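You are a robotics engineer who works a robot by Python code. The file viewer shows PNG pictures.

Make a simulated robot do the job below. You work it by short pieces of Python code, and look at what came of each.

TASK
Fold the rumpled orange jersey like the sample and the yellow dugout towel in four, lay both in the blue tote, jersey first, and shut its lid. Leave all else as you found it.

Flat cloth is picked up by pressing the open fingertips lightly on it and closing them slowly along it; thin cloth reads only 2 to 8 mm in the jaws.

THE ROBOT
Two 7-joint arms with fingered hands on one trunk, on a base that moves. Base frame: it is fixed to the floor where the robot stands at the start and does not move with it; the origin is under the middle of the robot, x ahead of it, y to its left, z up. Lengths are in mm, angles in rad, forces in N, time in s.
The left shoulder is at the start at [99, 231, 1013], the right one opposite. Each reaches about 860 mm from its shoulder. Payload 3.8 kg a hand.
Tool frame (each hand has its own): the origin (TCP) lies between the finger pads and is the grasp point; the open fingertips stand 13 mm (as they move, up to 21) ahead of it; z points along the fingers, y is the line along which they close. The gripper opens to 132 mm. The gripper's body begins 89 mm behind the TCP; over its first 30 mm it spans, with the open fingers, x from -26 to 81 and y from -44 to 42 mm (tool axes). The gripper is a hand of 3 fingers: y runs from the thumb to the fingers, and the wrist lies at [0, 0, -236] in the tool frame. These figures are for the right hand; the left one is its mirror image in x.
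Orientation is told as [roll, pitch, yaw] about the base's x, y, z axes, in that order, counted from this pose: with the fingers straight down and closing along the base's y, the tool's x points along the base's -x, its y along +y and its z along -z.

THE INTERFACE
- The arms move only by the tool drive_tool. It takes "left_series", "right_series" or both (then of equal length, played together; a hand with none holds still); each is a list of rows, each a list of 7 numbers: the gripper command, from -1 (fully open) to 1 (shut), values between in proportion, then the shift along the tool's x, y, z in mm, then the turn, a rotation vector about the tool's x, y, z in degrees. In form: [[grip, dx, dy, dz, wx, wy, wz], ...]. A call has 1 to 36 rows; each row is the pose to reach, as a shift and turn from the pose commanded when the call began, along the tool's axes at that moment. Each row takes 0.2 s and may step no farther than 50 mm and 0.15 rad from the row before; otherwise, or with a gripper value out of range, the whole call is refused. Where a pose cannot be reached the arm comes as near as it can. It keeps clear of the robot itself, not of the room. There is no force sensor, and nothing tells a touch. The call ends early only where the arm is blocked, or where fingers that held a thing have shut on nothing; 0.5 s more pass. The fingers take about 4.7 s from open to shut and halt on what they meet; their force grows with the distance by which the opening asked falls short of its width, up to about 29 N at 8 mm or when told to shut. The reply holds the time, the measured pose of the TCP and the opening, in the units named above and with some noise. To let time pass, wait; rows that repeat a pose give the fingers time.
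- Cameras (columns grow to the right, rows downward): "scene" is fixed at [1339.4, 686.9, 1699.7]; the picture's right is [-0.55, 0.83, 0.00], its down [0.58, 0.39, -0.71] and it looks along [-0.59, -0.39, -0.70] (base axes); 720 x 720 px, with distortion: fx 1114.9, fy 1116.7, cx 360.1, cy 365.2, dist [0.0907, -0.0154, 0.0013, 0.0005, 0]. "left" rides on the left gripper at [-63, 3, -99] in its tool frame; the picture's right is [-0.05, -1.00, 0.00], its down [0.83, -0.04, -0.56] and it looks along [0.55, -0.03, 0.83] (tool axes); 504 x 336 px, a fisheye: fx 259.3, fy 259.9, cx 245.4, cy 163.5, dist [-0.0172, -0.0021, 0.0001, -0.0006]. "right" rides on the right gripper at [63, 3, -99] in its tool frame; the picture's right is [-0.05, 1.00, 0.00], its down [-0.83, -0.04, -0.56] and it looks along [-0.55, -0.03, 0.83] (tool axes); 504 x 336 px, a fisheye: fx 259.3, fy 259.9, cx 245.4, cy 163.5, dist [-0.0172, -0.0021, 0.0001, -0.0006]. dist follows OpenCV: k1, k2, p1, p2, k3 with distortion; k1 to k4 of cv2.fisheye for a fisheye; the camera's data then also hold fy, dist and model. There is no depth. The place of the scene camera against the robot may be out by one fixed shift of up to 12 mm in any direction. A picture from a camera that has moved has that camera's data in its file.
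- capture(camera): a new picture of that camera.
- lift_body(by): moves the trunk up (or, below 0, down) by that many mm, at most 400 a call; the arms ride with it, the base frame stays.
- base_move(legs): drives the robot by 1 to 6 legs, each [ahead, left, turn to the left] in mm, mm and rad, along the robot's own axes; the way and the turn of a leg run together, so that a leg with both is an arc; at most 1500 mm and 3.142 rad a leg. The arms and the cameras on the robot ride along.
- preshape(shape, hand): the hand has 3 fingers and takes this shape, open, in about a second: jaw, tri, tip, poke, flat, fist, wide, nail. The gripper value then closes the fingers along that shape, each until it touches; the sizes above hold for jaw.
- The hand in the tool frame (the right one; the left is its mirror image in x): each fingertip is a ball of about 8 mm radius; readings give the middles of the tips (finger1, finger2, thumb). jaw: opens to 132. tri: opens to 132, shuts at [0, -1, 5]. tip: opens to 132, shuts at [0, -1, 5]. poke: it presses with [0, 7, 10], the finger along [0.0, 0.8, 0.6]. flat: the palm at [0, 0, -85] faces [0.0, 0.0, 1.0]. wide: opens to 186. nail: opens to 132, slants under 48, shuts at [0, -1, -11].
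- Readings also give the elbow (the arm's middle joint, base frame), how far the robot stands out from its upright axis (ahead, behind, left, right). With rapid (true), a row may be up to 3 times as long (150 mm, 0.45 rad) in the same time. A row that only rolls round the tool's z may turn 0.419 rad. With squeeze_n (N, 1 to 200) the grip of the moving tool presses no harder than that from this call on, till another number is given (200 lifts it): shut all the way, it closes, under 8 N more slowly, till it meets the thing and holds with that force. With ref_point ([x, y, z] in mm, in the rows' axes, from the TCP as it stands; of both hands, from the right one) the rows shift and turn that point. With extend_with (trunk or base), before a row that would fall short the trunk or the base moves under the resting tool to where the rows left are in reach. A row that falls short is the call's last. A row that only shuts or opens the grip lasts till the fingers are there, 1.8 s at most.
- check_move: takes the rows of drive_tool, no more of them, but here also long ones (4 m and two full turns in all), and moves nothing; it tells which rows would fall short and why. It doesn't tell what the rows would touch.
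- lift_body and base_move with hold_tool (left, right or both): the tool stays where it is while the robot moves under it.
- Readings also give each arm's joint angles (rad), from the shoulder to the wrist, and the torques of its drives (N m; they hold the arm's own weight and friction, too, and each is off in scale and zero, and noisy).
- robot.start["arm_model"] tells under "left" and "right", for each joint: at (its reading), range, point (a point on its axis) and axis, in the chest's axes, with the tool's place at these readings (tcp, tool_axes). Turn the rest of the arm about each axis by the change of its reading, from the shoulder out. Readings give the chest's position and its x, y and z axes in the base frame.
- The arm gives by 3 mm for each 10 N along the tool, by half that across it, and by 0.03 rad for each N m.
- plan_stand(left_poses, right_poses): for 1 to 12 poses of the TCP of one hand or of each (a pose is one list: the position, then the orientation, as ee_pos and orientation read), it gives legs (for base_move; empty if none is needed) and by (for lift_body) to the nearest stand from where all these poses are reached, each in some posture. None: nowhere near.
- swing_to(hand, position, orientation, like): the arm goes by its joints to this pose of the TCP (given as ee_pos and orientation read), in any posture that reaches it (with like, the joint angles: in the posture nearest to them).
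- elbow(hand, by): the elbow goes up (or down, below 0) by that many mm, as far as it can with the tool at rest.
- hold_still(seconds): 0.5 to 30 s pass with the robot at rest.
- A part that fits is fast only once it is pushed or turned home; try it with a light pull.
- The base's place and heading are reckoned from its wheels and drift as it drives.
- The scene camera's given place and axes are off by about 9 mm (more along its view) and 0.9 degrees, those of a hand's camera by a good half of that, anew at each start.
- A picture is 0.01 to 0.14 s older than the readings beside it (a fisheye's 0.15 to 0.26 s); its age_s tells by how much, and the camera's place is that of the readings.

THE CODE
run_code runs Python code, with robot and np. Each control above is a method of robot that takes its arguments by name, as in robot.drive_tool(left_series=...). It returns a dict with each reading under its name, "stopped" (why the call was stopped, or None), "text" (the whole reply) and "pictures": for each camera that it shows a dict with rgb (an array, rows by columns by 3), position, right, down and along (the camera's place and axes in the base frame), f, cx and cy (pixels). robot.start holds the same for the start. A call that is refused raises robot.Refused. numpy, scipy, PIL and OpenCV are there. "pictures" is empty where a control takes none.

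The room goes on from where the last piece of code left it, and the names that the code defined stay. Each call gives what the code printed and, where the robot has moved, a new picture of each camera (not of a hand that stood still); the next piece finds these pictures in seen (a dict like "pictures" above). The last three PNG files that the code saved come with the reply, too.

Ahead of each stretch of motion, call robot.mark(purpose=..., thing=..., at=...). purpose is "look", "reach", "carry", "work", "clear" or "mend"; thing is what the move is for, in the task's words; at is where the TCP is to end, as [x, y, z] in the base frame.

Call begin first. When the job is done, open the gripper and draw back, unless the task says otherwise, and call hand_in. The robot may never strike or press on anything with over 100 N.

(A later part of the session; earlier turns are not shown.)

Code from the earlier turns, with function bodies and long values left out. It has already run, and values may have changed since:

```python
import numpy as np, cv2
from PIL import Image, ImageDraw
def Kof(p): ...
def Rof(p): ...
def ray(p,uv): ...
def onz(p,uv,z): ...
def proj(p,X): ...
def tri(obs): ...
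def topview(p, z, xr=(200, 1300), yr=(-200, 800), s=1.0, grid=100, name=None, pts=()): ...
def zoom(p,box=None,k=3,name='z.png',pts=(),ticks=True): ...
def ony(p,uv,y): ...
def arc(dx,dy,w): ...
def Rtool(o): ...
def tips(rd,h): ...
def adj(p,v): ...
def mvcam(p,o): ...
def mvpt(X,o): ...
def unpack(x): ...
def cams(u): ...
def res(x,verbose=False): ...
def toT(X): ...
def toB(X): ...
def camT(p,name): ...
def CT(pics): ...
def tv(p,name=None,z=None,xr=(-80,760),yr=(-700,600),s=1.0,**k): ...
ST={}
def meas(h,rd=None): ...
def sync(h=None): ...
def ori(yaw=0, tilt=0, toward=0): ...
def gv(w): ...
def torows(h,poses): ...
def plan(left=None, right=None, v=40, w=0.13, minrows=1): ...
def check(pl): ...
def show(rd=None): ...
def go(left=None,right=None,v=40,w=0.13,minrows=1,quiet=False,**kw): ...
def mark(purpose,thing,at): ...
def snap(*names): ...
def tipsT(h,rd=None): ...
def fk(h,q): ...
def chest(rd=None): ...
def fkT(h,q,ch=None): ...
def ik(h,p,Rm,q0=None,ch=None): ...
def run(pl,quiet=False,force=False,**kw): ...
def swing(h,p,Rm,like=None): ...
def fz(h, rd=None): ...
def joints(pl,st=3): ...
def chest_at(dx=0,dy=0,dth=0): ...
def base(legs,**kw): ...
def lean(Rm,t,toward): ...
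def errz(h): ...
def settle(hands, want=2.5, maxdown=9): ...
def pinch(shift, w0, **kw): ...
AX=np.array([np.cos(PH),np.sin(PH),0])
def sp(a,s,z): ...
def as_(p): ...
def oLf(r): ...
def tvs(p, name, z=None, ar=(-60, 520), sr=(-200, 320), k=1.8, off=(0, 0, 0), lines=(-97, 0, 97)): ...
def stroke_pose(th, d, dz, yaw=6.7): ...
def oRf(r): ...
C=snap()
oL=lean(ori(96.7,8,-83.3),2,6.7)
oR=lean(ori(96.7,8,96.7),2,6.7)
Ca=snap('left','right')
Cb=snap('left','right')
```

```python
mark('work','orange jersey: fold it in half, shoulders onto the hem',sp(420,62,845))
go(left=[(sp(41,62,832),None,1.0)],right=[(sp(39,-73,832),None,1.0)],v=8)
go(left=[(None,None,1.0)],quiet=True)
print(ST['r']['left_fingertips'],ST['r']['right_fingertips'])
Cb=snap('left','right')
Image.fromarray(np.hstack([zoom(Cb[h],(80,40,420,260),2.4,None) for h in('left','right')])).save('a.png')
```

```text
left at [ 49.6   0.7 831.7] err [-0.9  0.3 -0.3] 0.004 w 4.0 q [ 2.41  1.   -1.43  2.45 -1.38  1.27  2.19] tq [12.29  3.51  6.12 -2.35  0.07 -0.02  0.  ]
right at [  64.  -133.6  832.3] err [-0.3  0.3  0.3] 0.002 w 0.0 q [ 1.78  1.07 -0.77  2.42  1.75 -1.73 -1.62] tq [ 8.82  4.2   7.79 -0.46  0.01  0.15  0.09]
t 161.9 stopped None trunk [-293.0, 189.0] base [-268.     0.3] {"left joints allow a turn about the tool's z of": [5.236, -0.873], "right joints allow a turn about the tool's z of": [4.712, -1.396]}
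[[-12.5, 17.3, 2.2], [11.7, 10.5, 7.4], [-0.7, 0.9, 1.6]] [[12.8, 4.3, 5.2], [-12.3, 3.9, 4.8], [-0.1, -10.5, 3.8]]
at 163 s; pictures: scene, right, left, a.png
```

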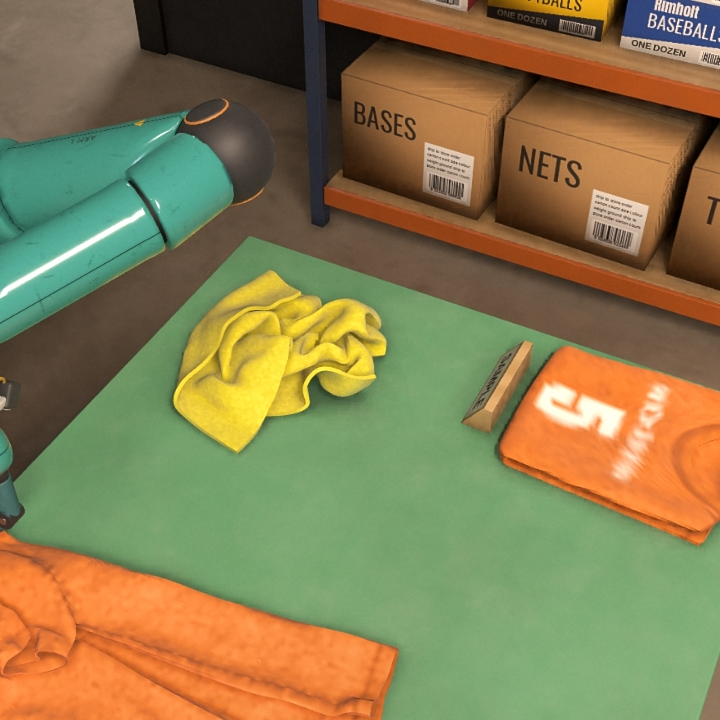

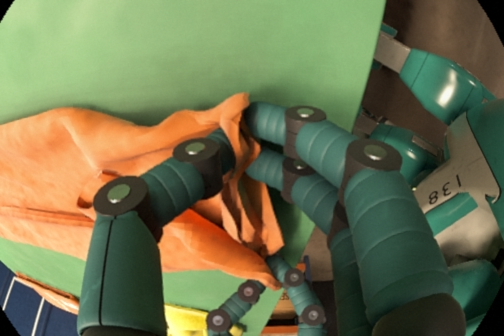

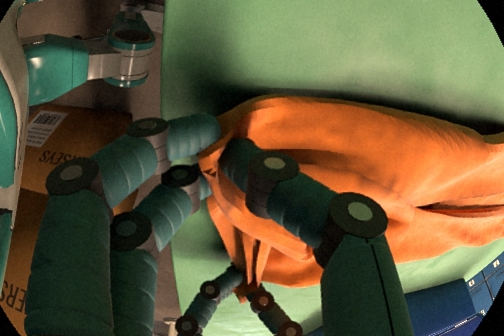

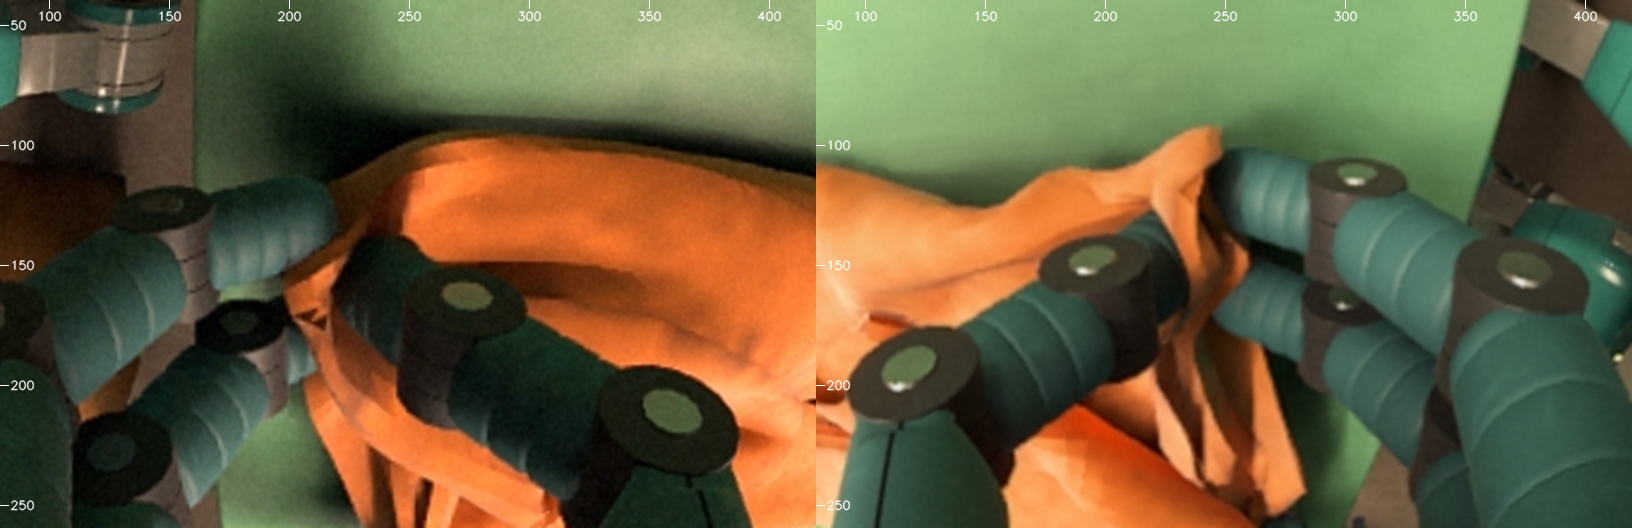

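```python
def oH(t,h): return lean(ori(96.7,8,-83.3 if h=='left' else 96.7),t,6.7)
arcp=[(62,892,2),(125,962,4),(228,992,8),(328,964,12),(388,900,14)]
pl=plan(left=[(sp(a+3,64+i,z),oH(t,'left')) for i,(a,z,t) in enumerate(arcp)],right=[(sp(a,-73+i,z),oH(t,'right')) for i,(a,z,t) in enumerate(arcp)],v=[32,40,42,42,36])
run(pl)
C=snap(); C21=C
tvs(C['left'],'a.png',ar=(180,500),sr=(-140,160),k=2.8,z=811); tvs(C['right'],'b.png',ar=(180,500),sr=(-160,140),k=2.8,z=811); zoom(C['scene'],(100,480,480,720),3,'c.png')
```

```text
left at [397.2  47.6 899.3] err [-0.2  0.4 -0.7] 0.006 w 0.0 q [ 2.32  0.99 -1.43  1.37 -1.47  1.43  1.11] tq [16.64  4.59  6.89 -1.79 -0.26 -0.31  0.05]
right at [410.3 -88.7 899.7] err [-0.1  0.5 -0.3] 0.004 w 0.0 q [ 2.22  0.64 -1.13  0.96  1.54 -1.55 -2.56] tq [13.63  4.43  7.78  0.17 -0.13  0.52  0.09]
t 165.9 stopped None trunk [-293.0, 189.0] base [-267.9    0.2] {"left joints allow a turn about the tool's z of": [4.014, -1.92], "right joints allow a turn about the tool's z of": [5.585, -0.349]}
at 166 s; pictures: scene, right, left, a.png, b.png, c.png
```

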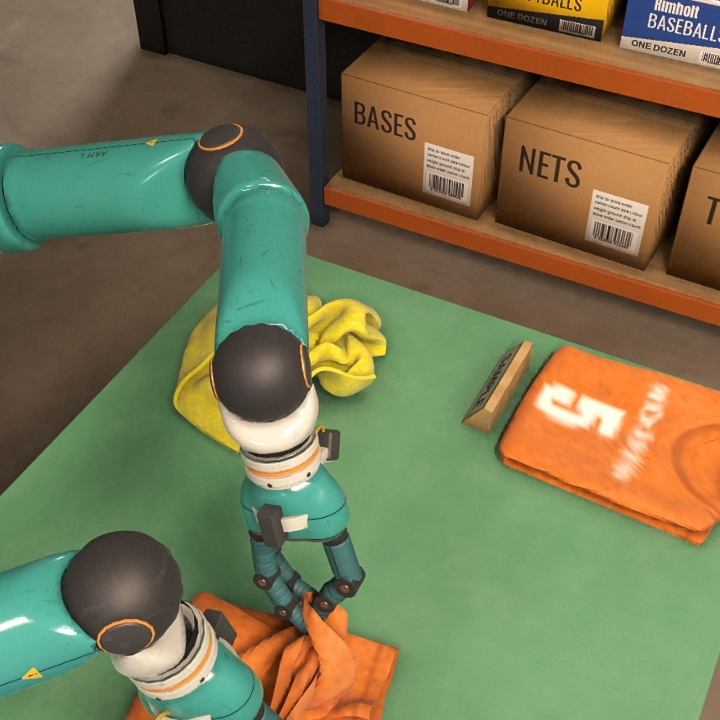

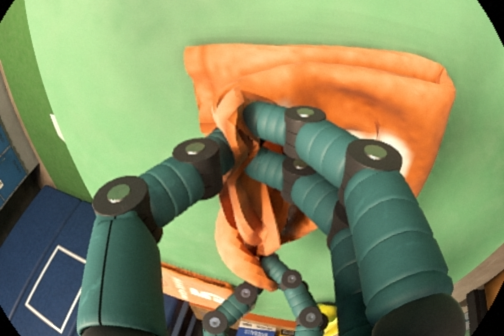

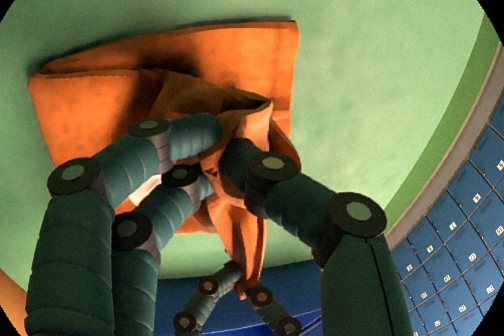

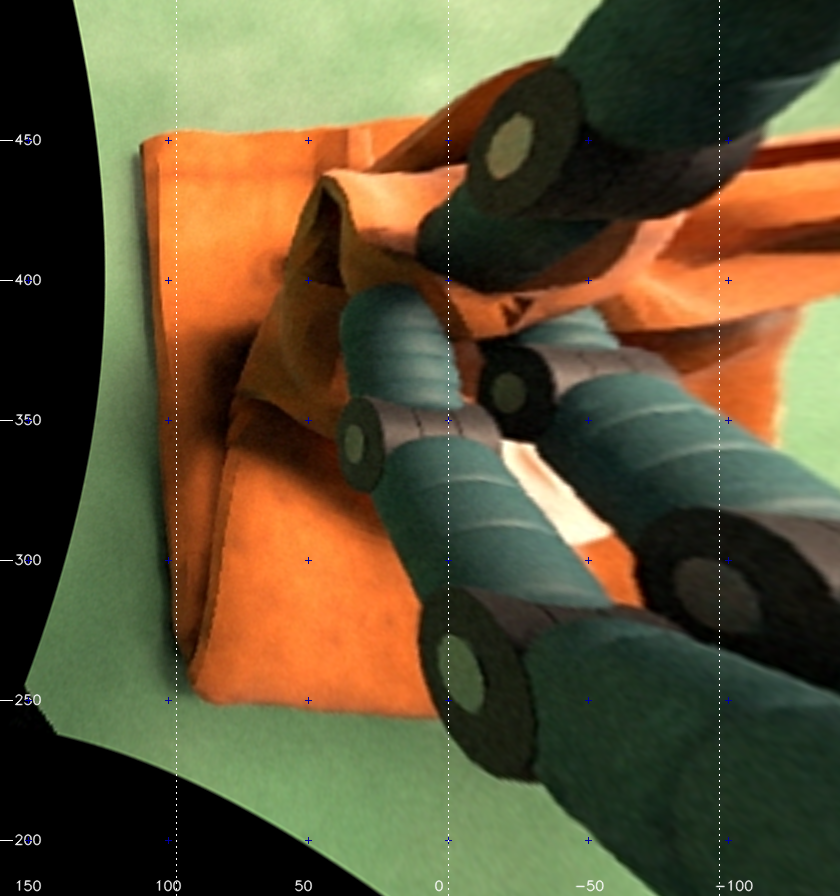

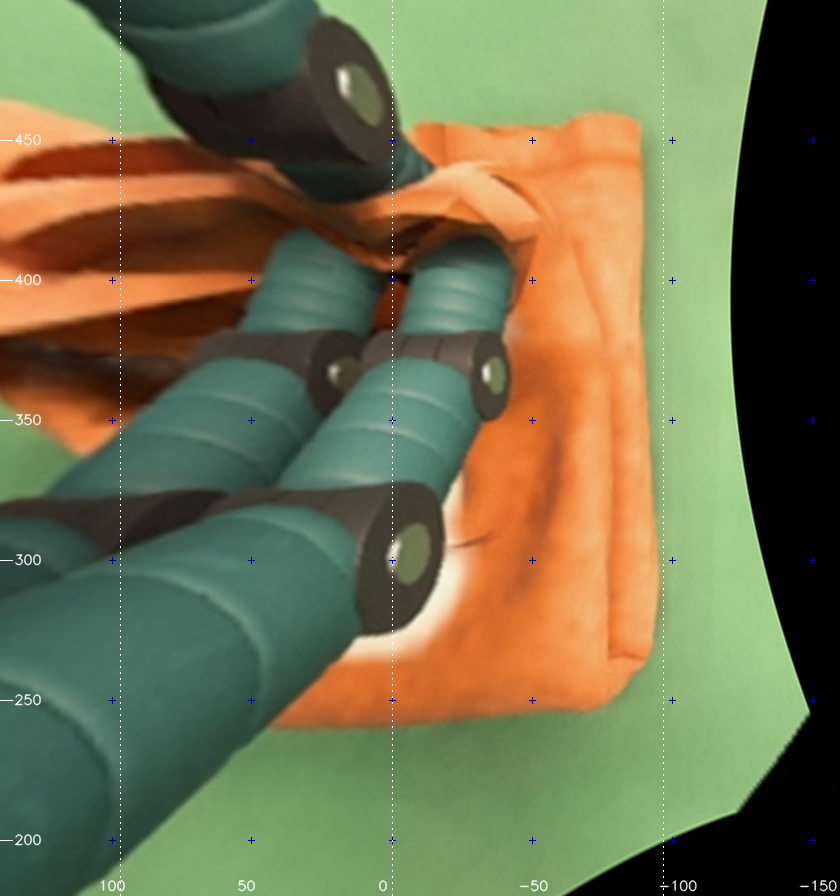

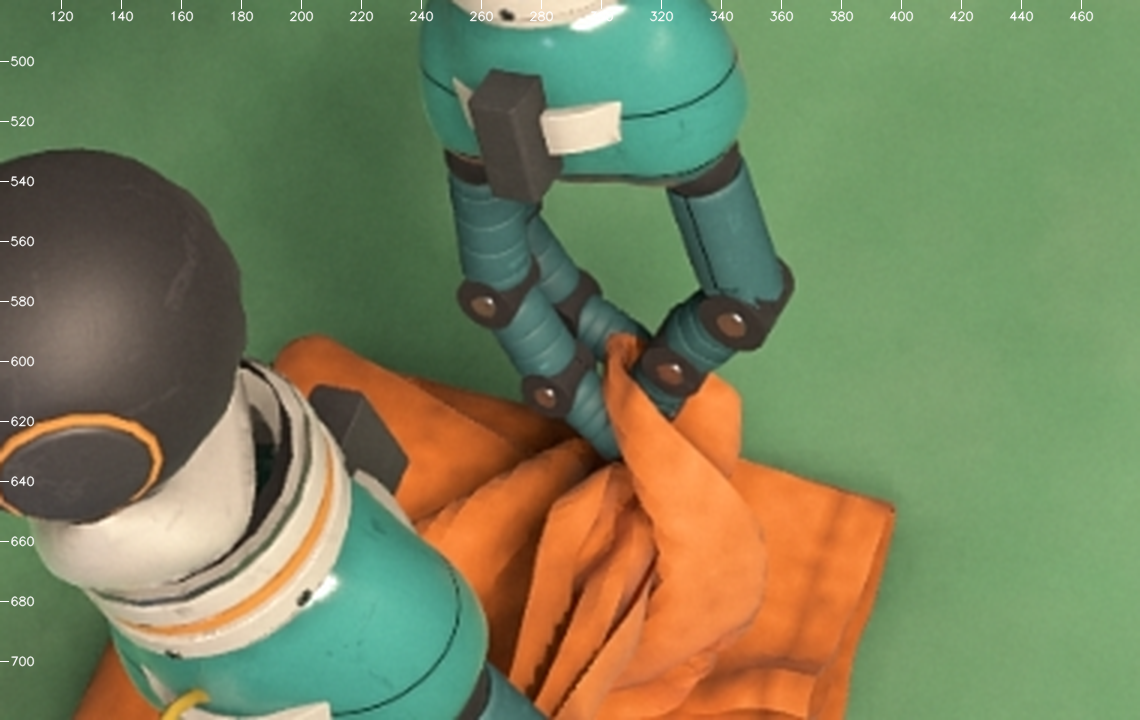

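```python
go(left=[(sp(401,73,866),oH(14,'left')),(sp(420,75,845),)],right=[(sp(398,-65,866),oH(14,'right')),(sp(417,-63,845),)],v=[18,14],quiet=True)
Ca=snap()
mark('clear','folded orange jersey',sp(400,130,960))
go(left=[(None,None,gv(40))],right=[(None,None,gv(40))],quiet=True)
go(left=[(sp(428,78,880),None),(sp(380,150,975),ori(96.7))],right=[(sp(425,-66,880),None),(sp(350,-130,975),ori(80,10,6.7))],v=[18,36])
C=snap(); C22=C
tvs(C['left'],'a.png',ar=(180,520),sr=(-140,160),k=2.8,z=824); tvs(C['right'],'b.png',ar=(180,520),sr=(-160,140),k=2.8,z=824); zoom(C['scene'],(100,480,480,720),3,'c.png')
```

```text
left at [376.8 128.  974.9] err [-0.1  0.7 -0.1] 0.003 w 38.9 q [ 2.44  0.98 -1.43  1.05 -1.29  1.84  0.86] tq [16.85  2.92  5.78 -2.26 -0.01  0.11 -0.02]
right at [ 380.4 -154.1  974.3] err [ 0.6  0.2 -0.7] 0.004 w 39.6 q [ 2.35  0.73 -1.14  0.97  1.55 -1.8  -2.3 ] tq [13.68  3.18  7.16 -0.18 -0.04  0.11  0.03]
t 171.7 stopped None trunk [-293.0, 189.0] base [-267.9    0.3] {"left joints allow a turn about the tool's z of": [3.84, -2.094], "right joints allow a turn about the tool's z of": [5.236, -0.698]}
at 172 s; pictures: scene, right, left, a.png, b.png, c.png
```

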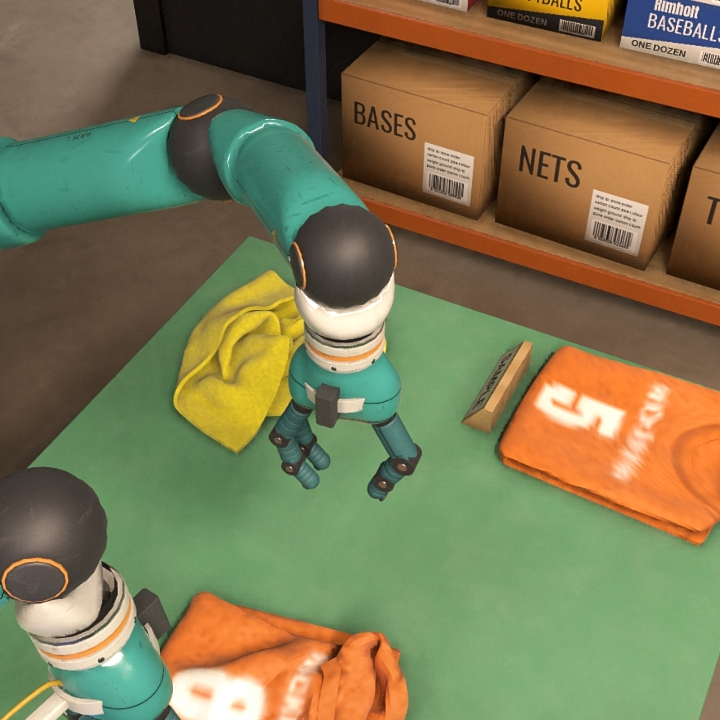

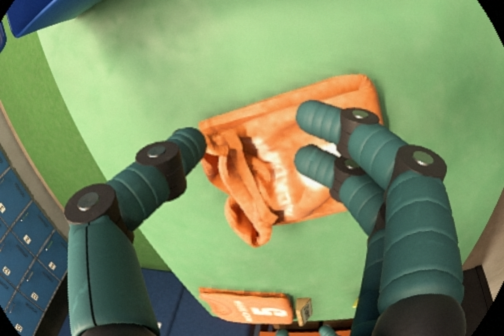

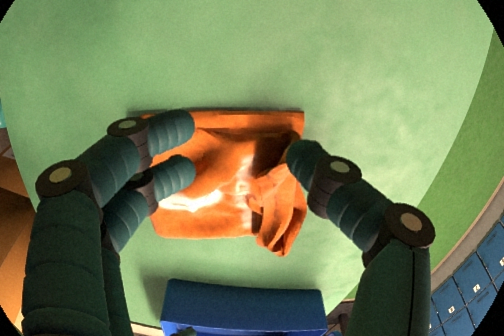

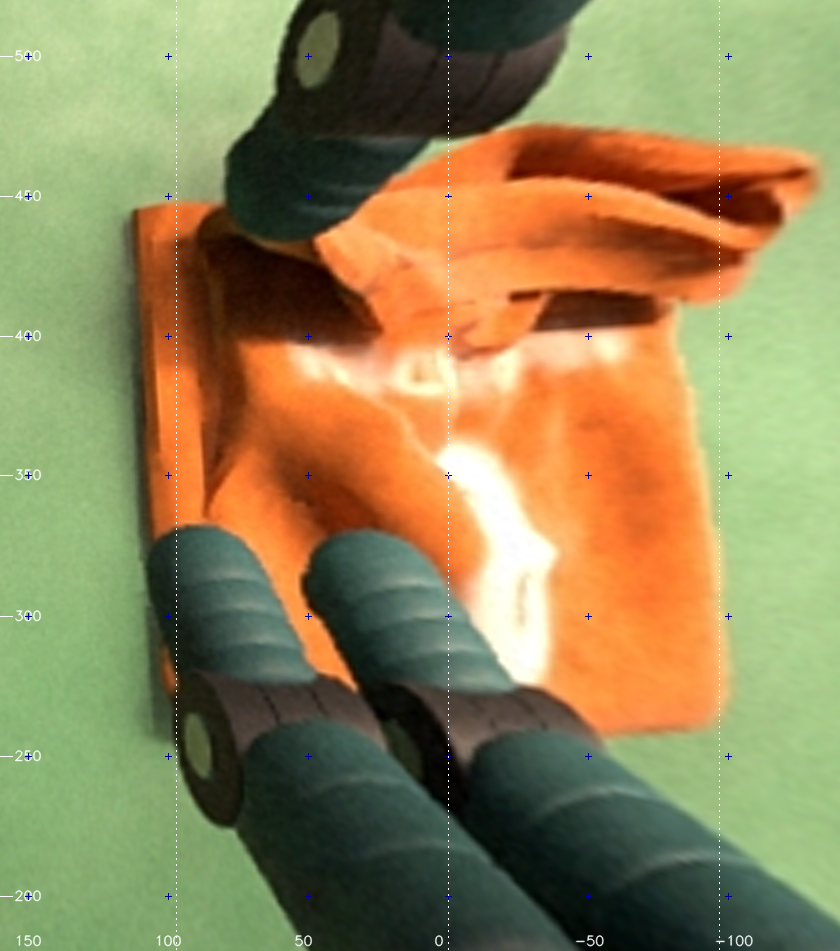

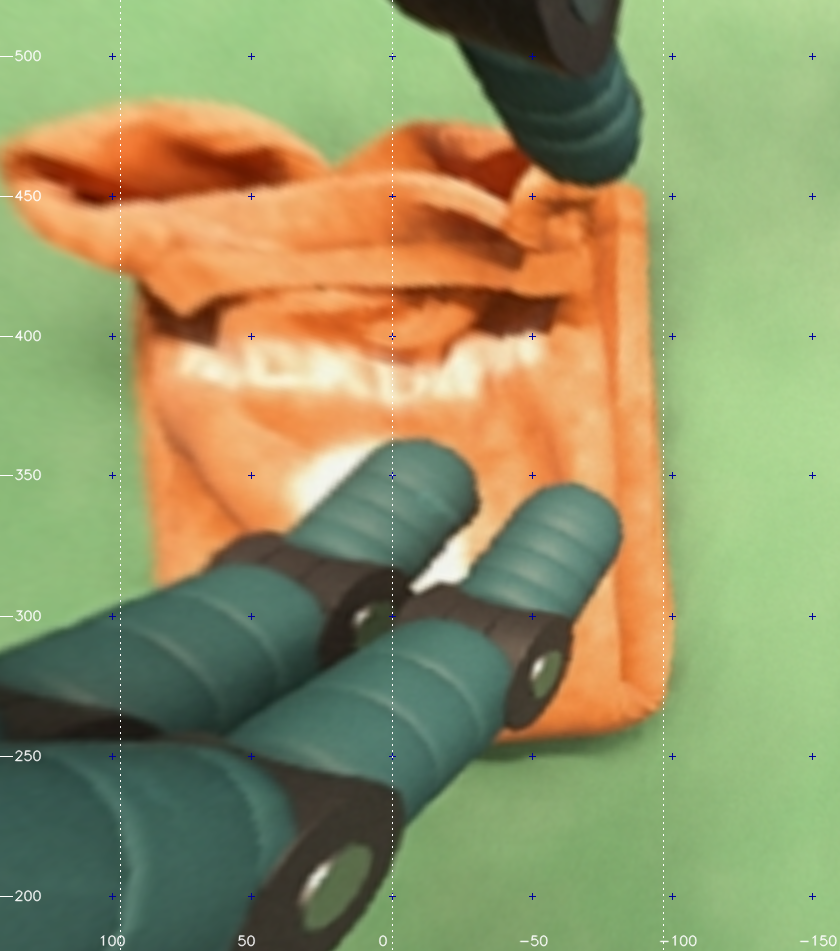

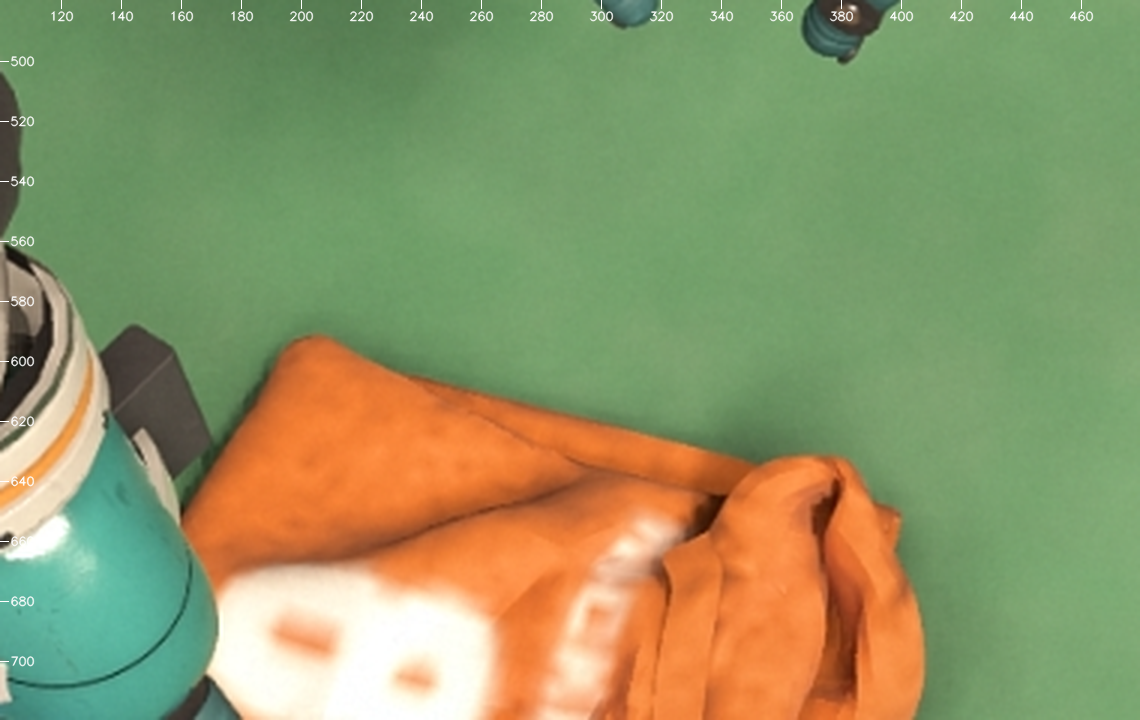

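```python
def stroke2(f,d,dz,h):
    # finger balls stay at f; the thumb stands d beyond them (toward the hem end), dz higher
    Rm=oH(np.degrees(np.arcsin((dz-1)/d)),h)
    return f-Rm[:,1]*d/2-Rm[:,2]*5.3,Rm
mark('work','orange jersey: smooth the collar end flat',sp(360,66,830))
base([arc(35*np.cos(0.113),35*np.sin(0.113),0.14)])
F={'left':sp(347,70,826),'right':sp(347,-58,826)}
P={h:stroke2(F[h],29,5,h) for h in F}
go(**{h:[(P[h][0]+[0,0,55],P[h][1],gv(12))] for h in F},v=36)
C=snap(); C23=C
tvs(C['left'],'a.png',ar=(180,520),sr=(-140,160),k=2.8,z=824); tvs(C['right'],'b.png',ar=(180,520),sr=(-160,140),k=2.8,z=824)
```

```text
left at [386.3 218.6 974.7] err [0. 0. 0.] 0.0 w 38.9 q [ 2.44  0.98 -1.43  1.05 -1.29  1.84  0.86] tq [16.75  3.13  6.19 -1.89  0.03  0.04 -0.05]
right at [429.3 -59.6 974.5] err [0. 0. 0.] 0.0 w 39.6 q [ 2.35  0.73 -1.14  0.97  1.55 -1.8  -2.3 ] tq [13.25  3.74  7.53 -0.27 -0.06  0.27  0.09]
t 173.0 stopped None trunk [-292.0, 189.0] base [-236.7    0.7] {}
heading T 0.034
left at [366.8  45.9 888.3] err [-0.1 -0.4  0.1] 0.001 w 10.6 q [ 2.33  0.83 -1.38  1.4  -1.4   1.48  1.16] tq [16.53  4.73  7.44 -1.51  0.02 -0.31 -0.02]
right at [381.9 -82.7 888.8] err [-0.1 -0.5  0.6] 0.005 w 11.9 q [ 2.09  0.95 -1.04  1.44  1.6  -1.66 -2.27] tq [12.54  3.21  9.3  -0.23  0.01  0.17  0.06]
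t 174.6 stopped None trunk [-292.0, 189.0] base [-236.6    0.7] {"left joints allow a turn about the tool's z of": [4.189, -1.92], "right joints allow a turn about the tool's z of": [5.236, -0.698]}
at 175 s; pictures: scene, right, left, a.png, b.png
```

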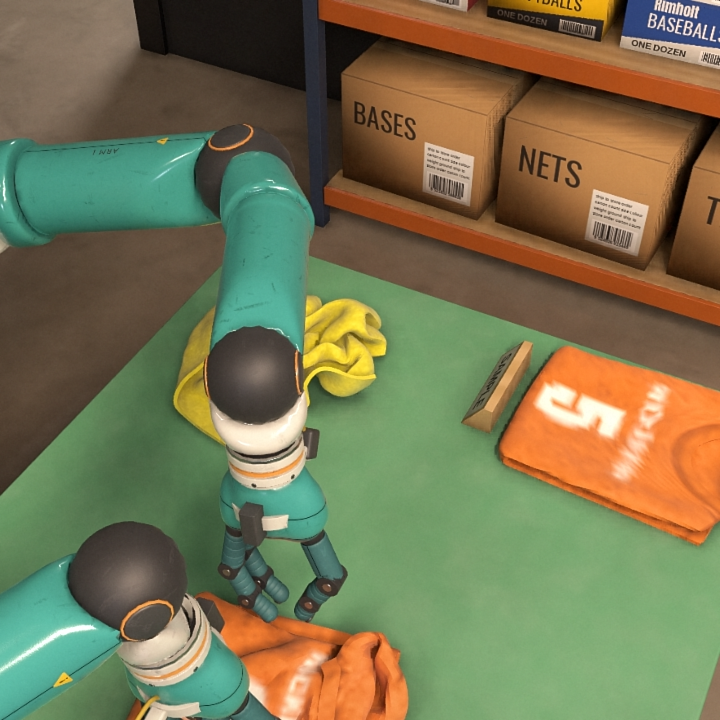

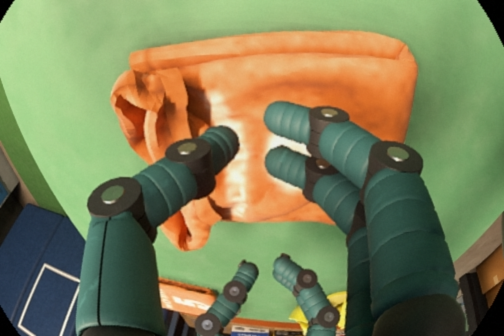

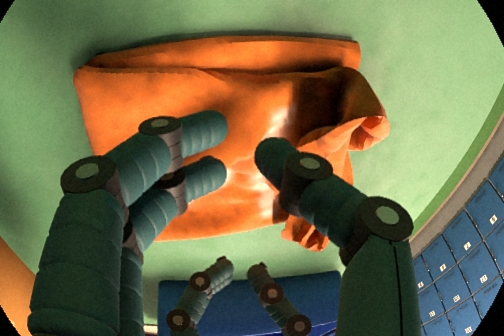

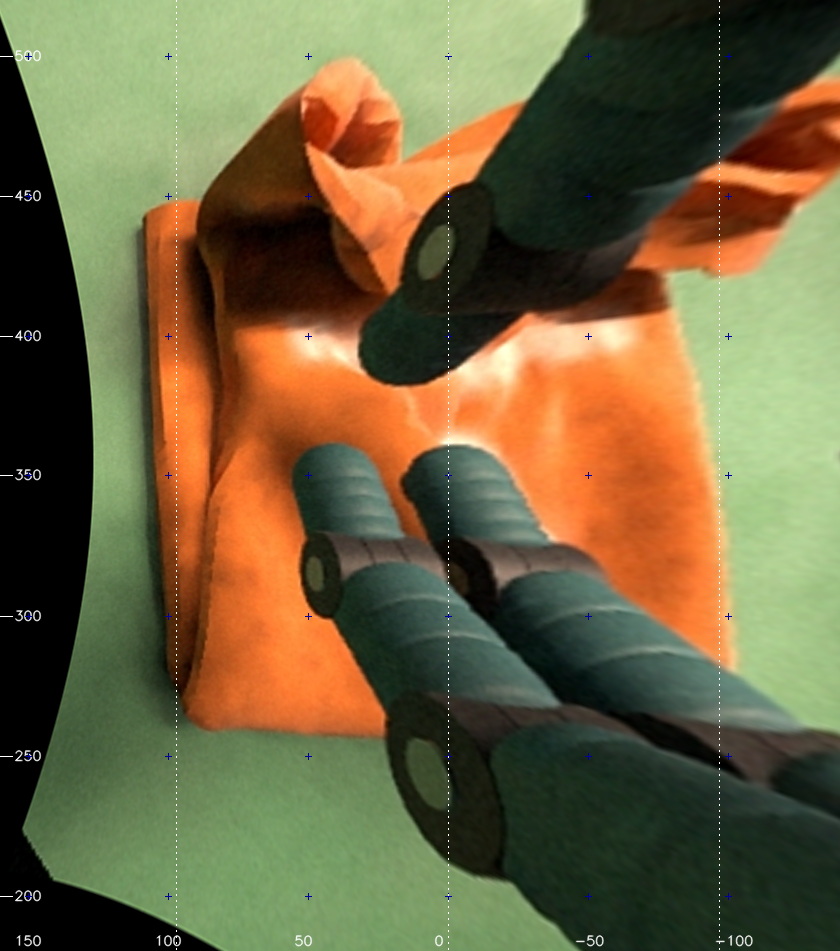

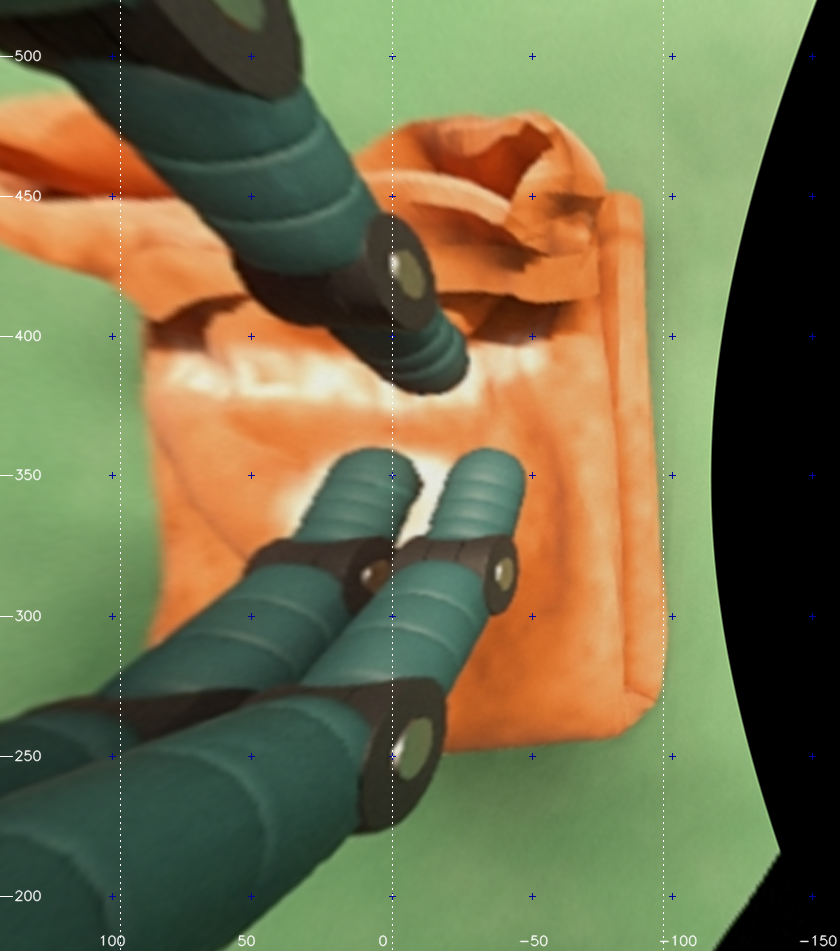

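```python
zoom(C23['left'],(250,30,400,270),5,'a.png'); zoom(C23['right'],(90,30,240,270),5,'b.png')
Image.fromarray(np.hstack([zoom(C22['left'],(230,100,320,270),6,None),zoom(C22['right'],(190,100,300,270),6,None)])).save('c.png')
def t3(o): X,e=tri(o); return as_(X),X[2],e
print('left top',t3([(C23['left'],(385,117)),(C23['right'],(187,250)),(C23['scene'],(380,633))]))
print('left collar tip',t3([(C23['left'],(297,143)),(C23['scene'],(320,666)),(C22['right'],(276,222))]))
print('right top',t3([(C23['right'],(114,95)),(C23['left'],(323,250))]))
```

```text
left top ((434.9, 79.3), np.float64(870.2), [7.8, 5.6, 4.4])
left collar tip ((398.1, 44.6), np.float64(854.3), [5.5, 8.9, 5.3])
right top ((447.9, -73.6), np.float64(862.4), [4.9, 4.9])
at 175 s; pictures: a.png, b.png, c.png
```

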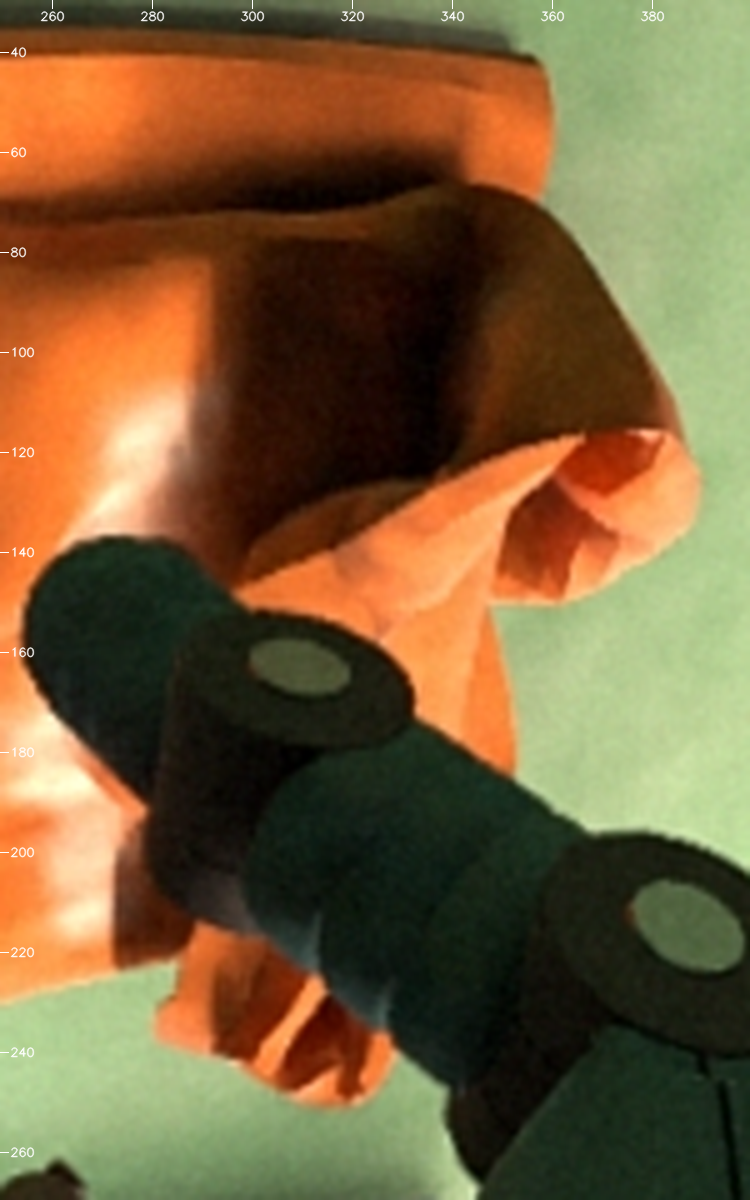

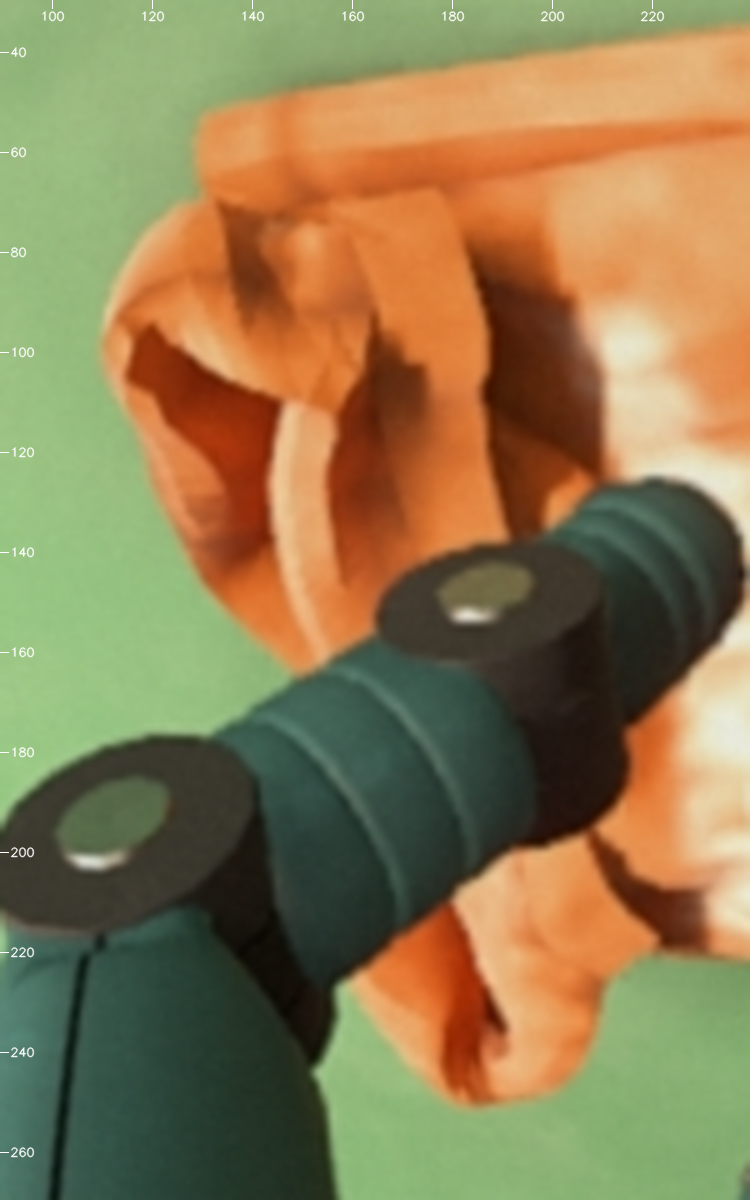

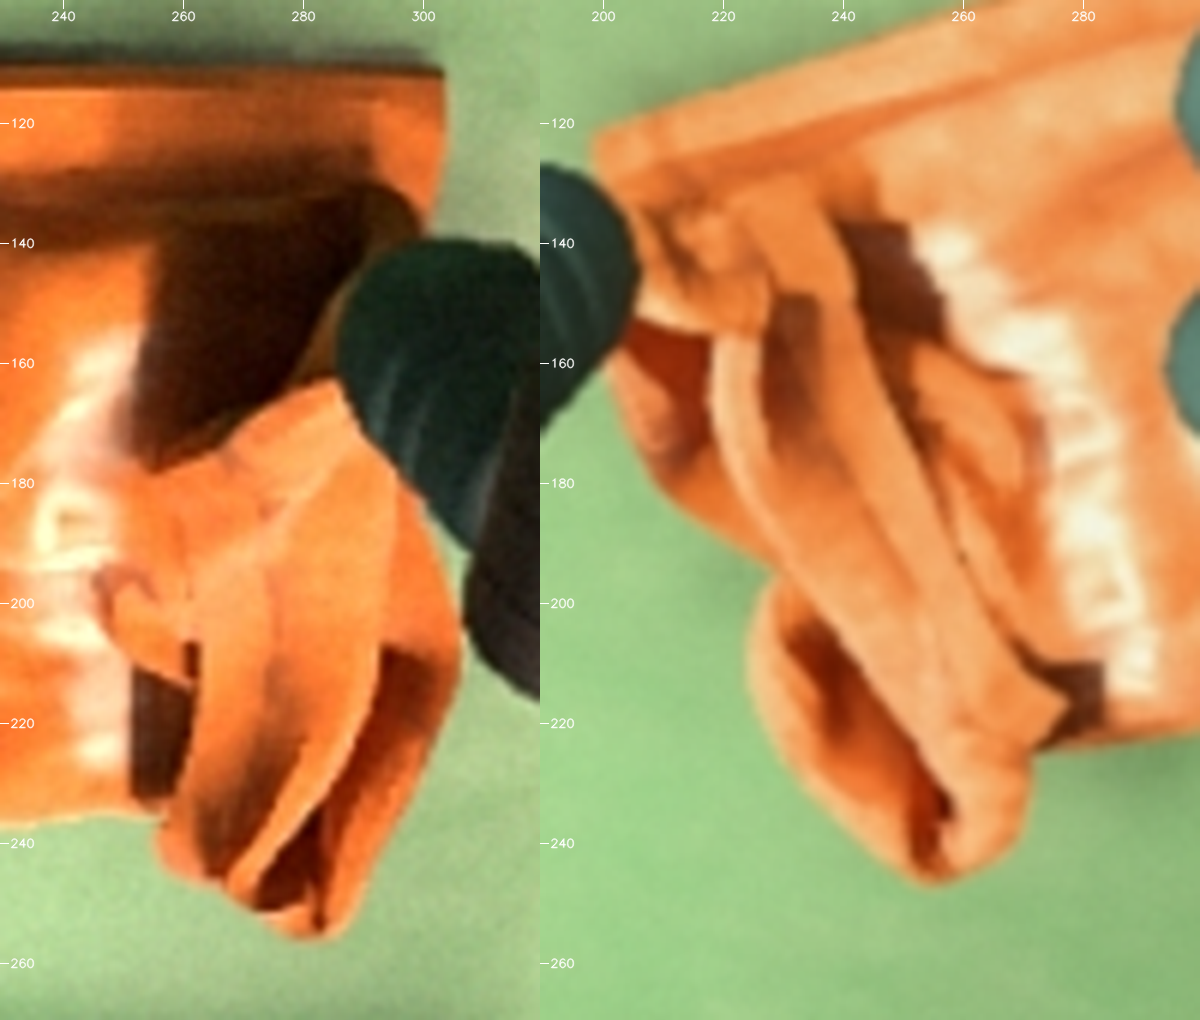

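```python
S=snap()
zoom(S['scene'],None,1.5,'a.png')
zoom(S['left'],None,2,'b.png')
zoom(S['right'],None,2,'c.png')
show()
```

```text
left at [366.8  45.9 888.3] err [-0.1 -0.4  0.1] 0.001 w 10.6 q [ 2.33  0.83 -1.38  1.4  -1.4   1.48  1.16] tq [16.53  4.73  7.44 -1.51  0.02 -0.31 -0.02]
right at [381.9 -82.7 888.8] err [-0.1 -0.5  0.6] 0.005 w 11.9 q [ 2.09  0.95 -1.04  1.44  1.6  -1.66 -2.27] tq [12.54  3.21  9.3  -0.23  0.01  0.17  0.06]
t 174.6 stopped None trunk [-292.0, 189.0] base [-236.6    0.7] {"left joints allow a turn about the tool's z of": [4.189, -1.92], "right joints allow a turn about the tool's z of": [5.236, -0.698]}
at 175 s; pictures: a.png, b.png, c.png
```

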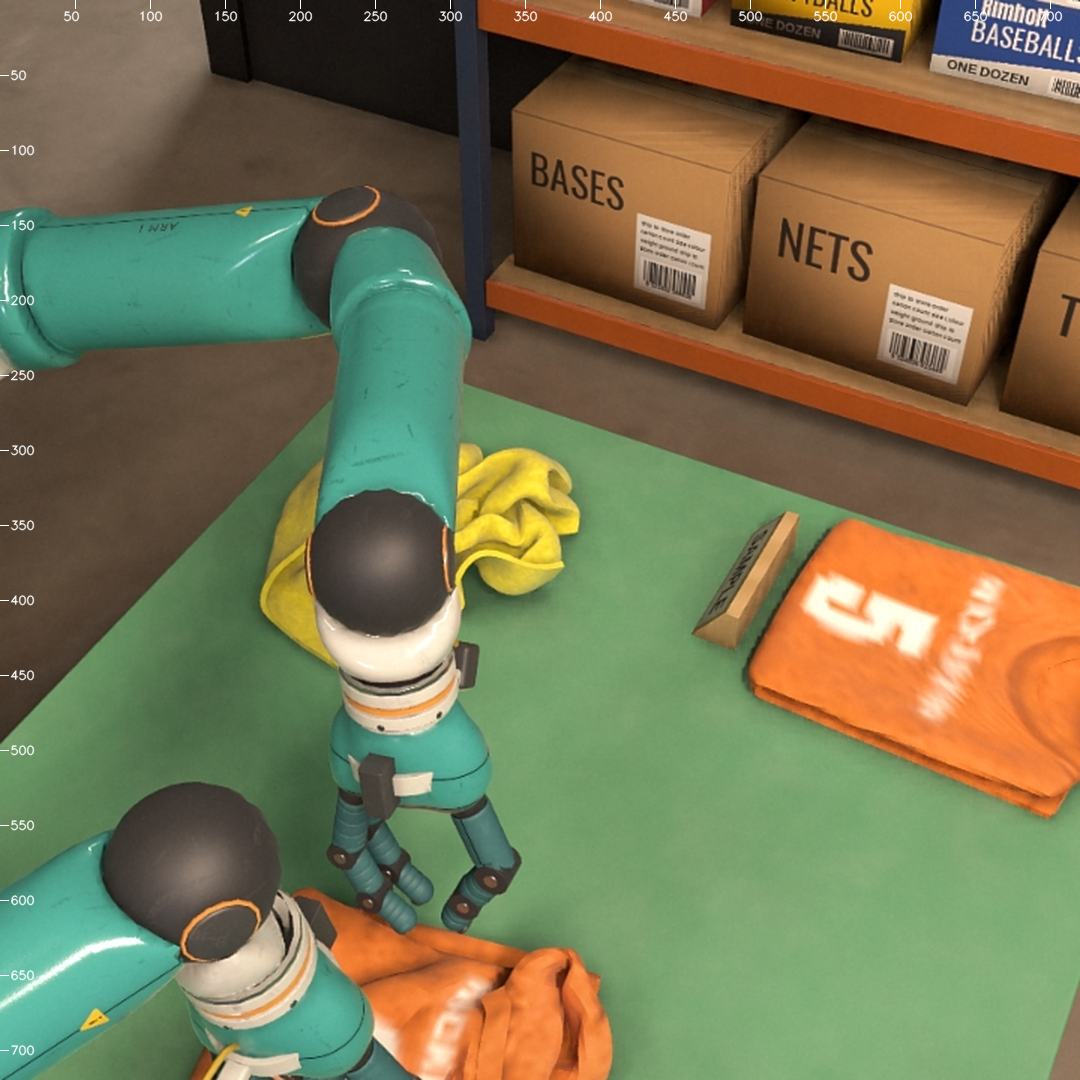

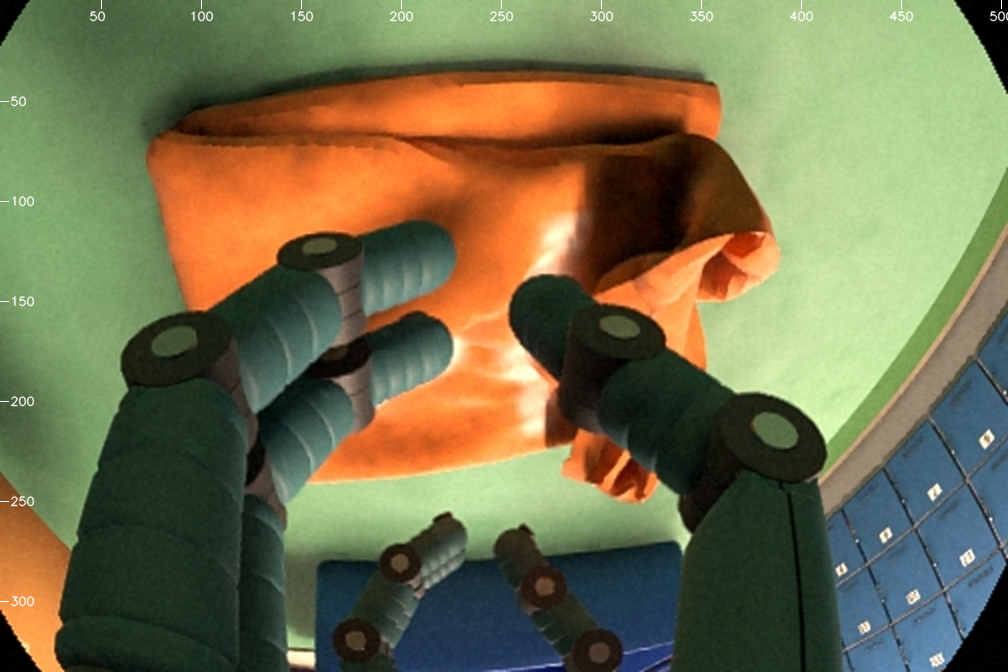

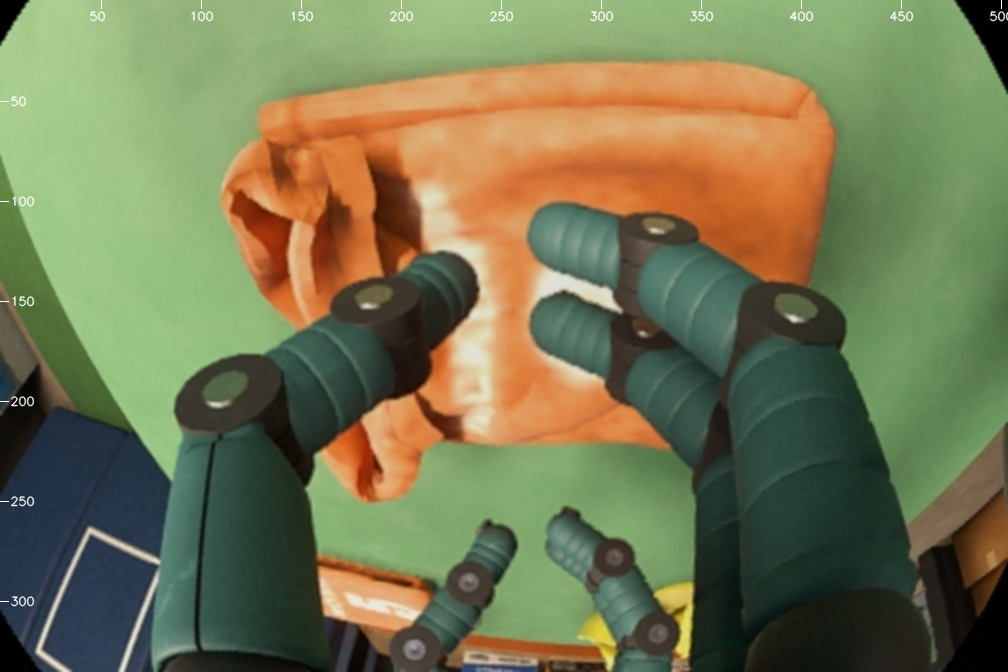

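```python
pts=[sp(435,79,870),sp(448,-74,862),sp(432,70,850),sp(435,-65,850)]
zoom(S['scene'],(260,580,460,720),5,'a.png',pts=[p-[7,0,0] for p in pts])
zoom(S['left'],(240,20,420,270),4,'b.png',pts=pts)
zoom(S['right'],(90,20,270,270),4,'c.png',pts=pts)
print(S['left']['position'],S['right']['position'])
print(as_(S['left']['position']),as_(S['right']['position']))
```

```text
[348.  115.5 971.5] [ 376.  -152.8  976.6]
(349.9, 141.6) (346.4, -128.1)
at 175 s; pictures: a.png, b.png, c.png
```

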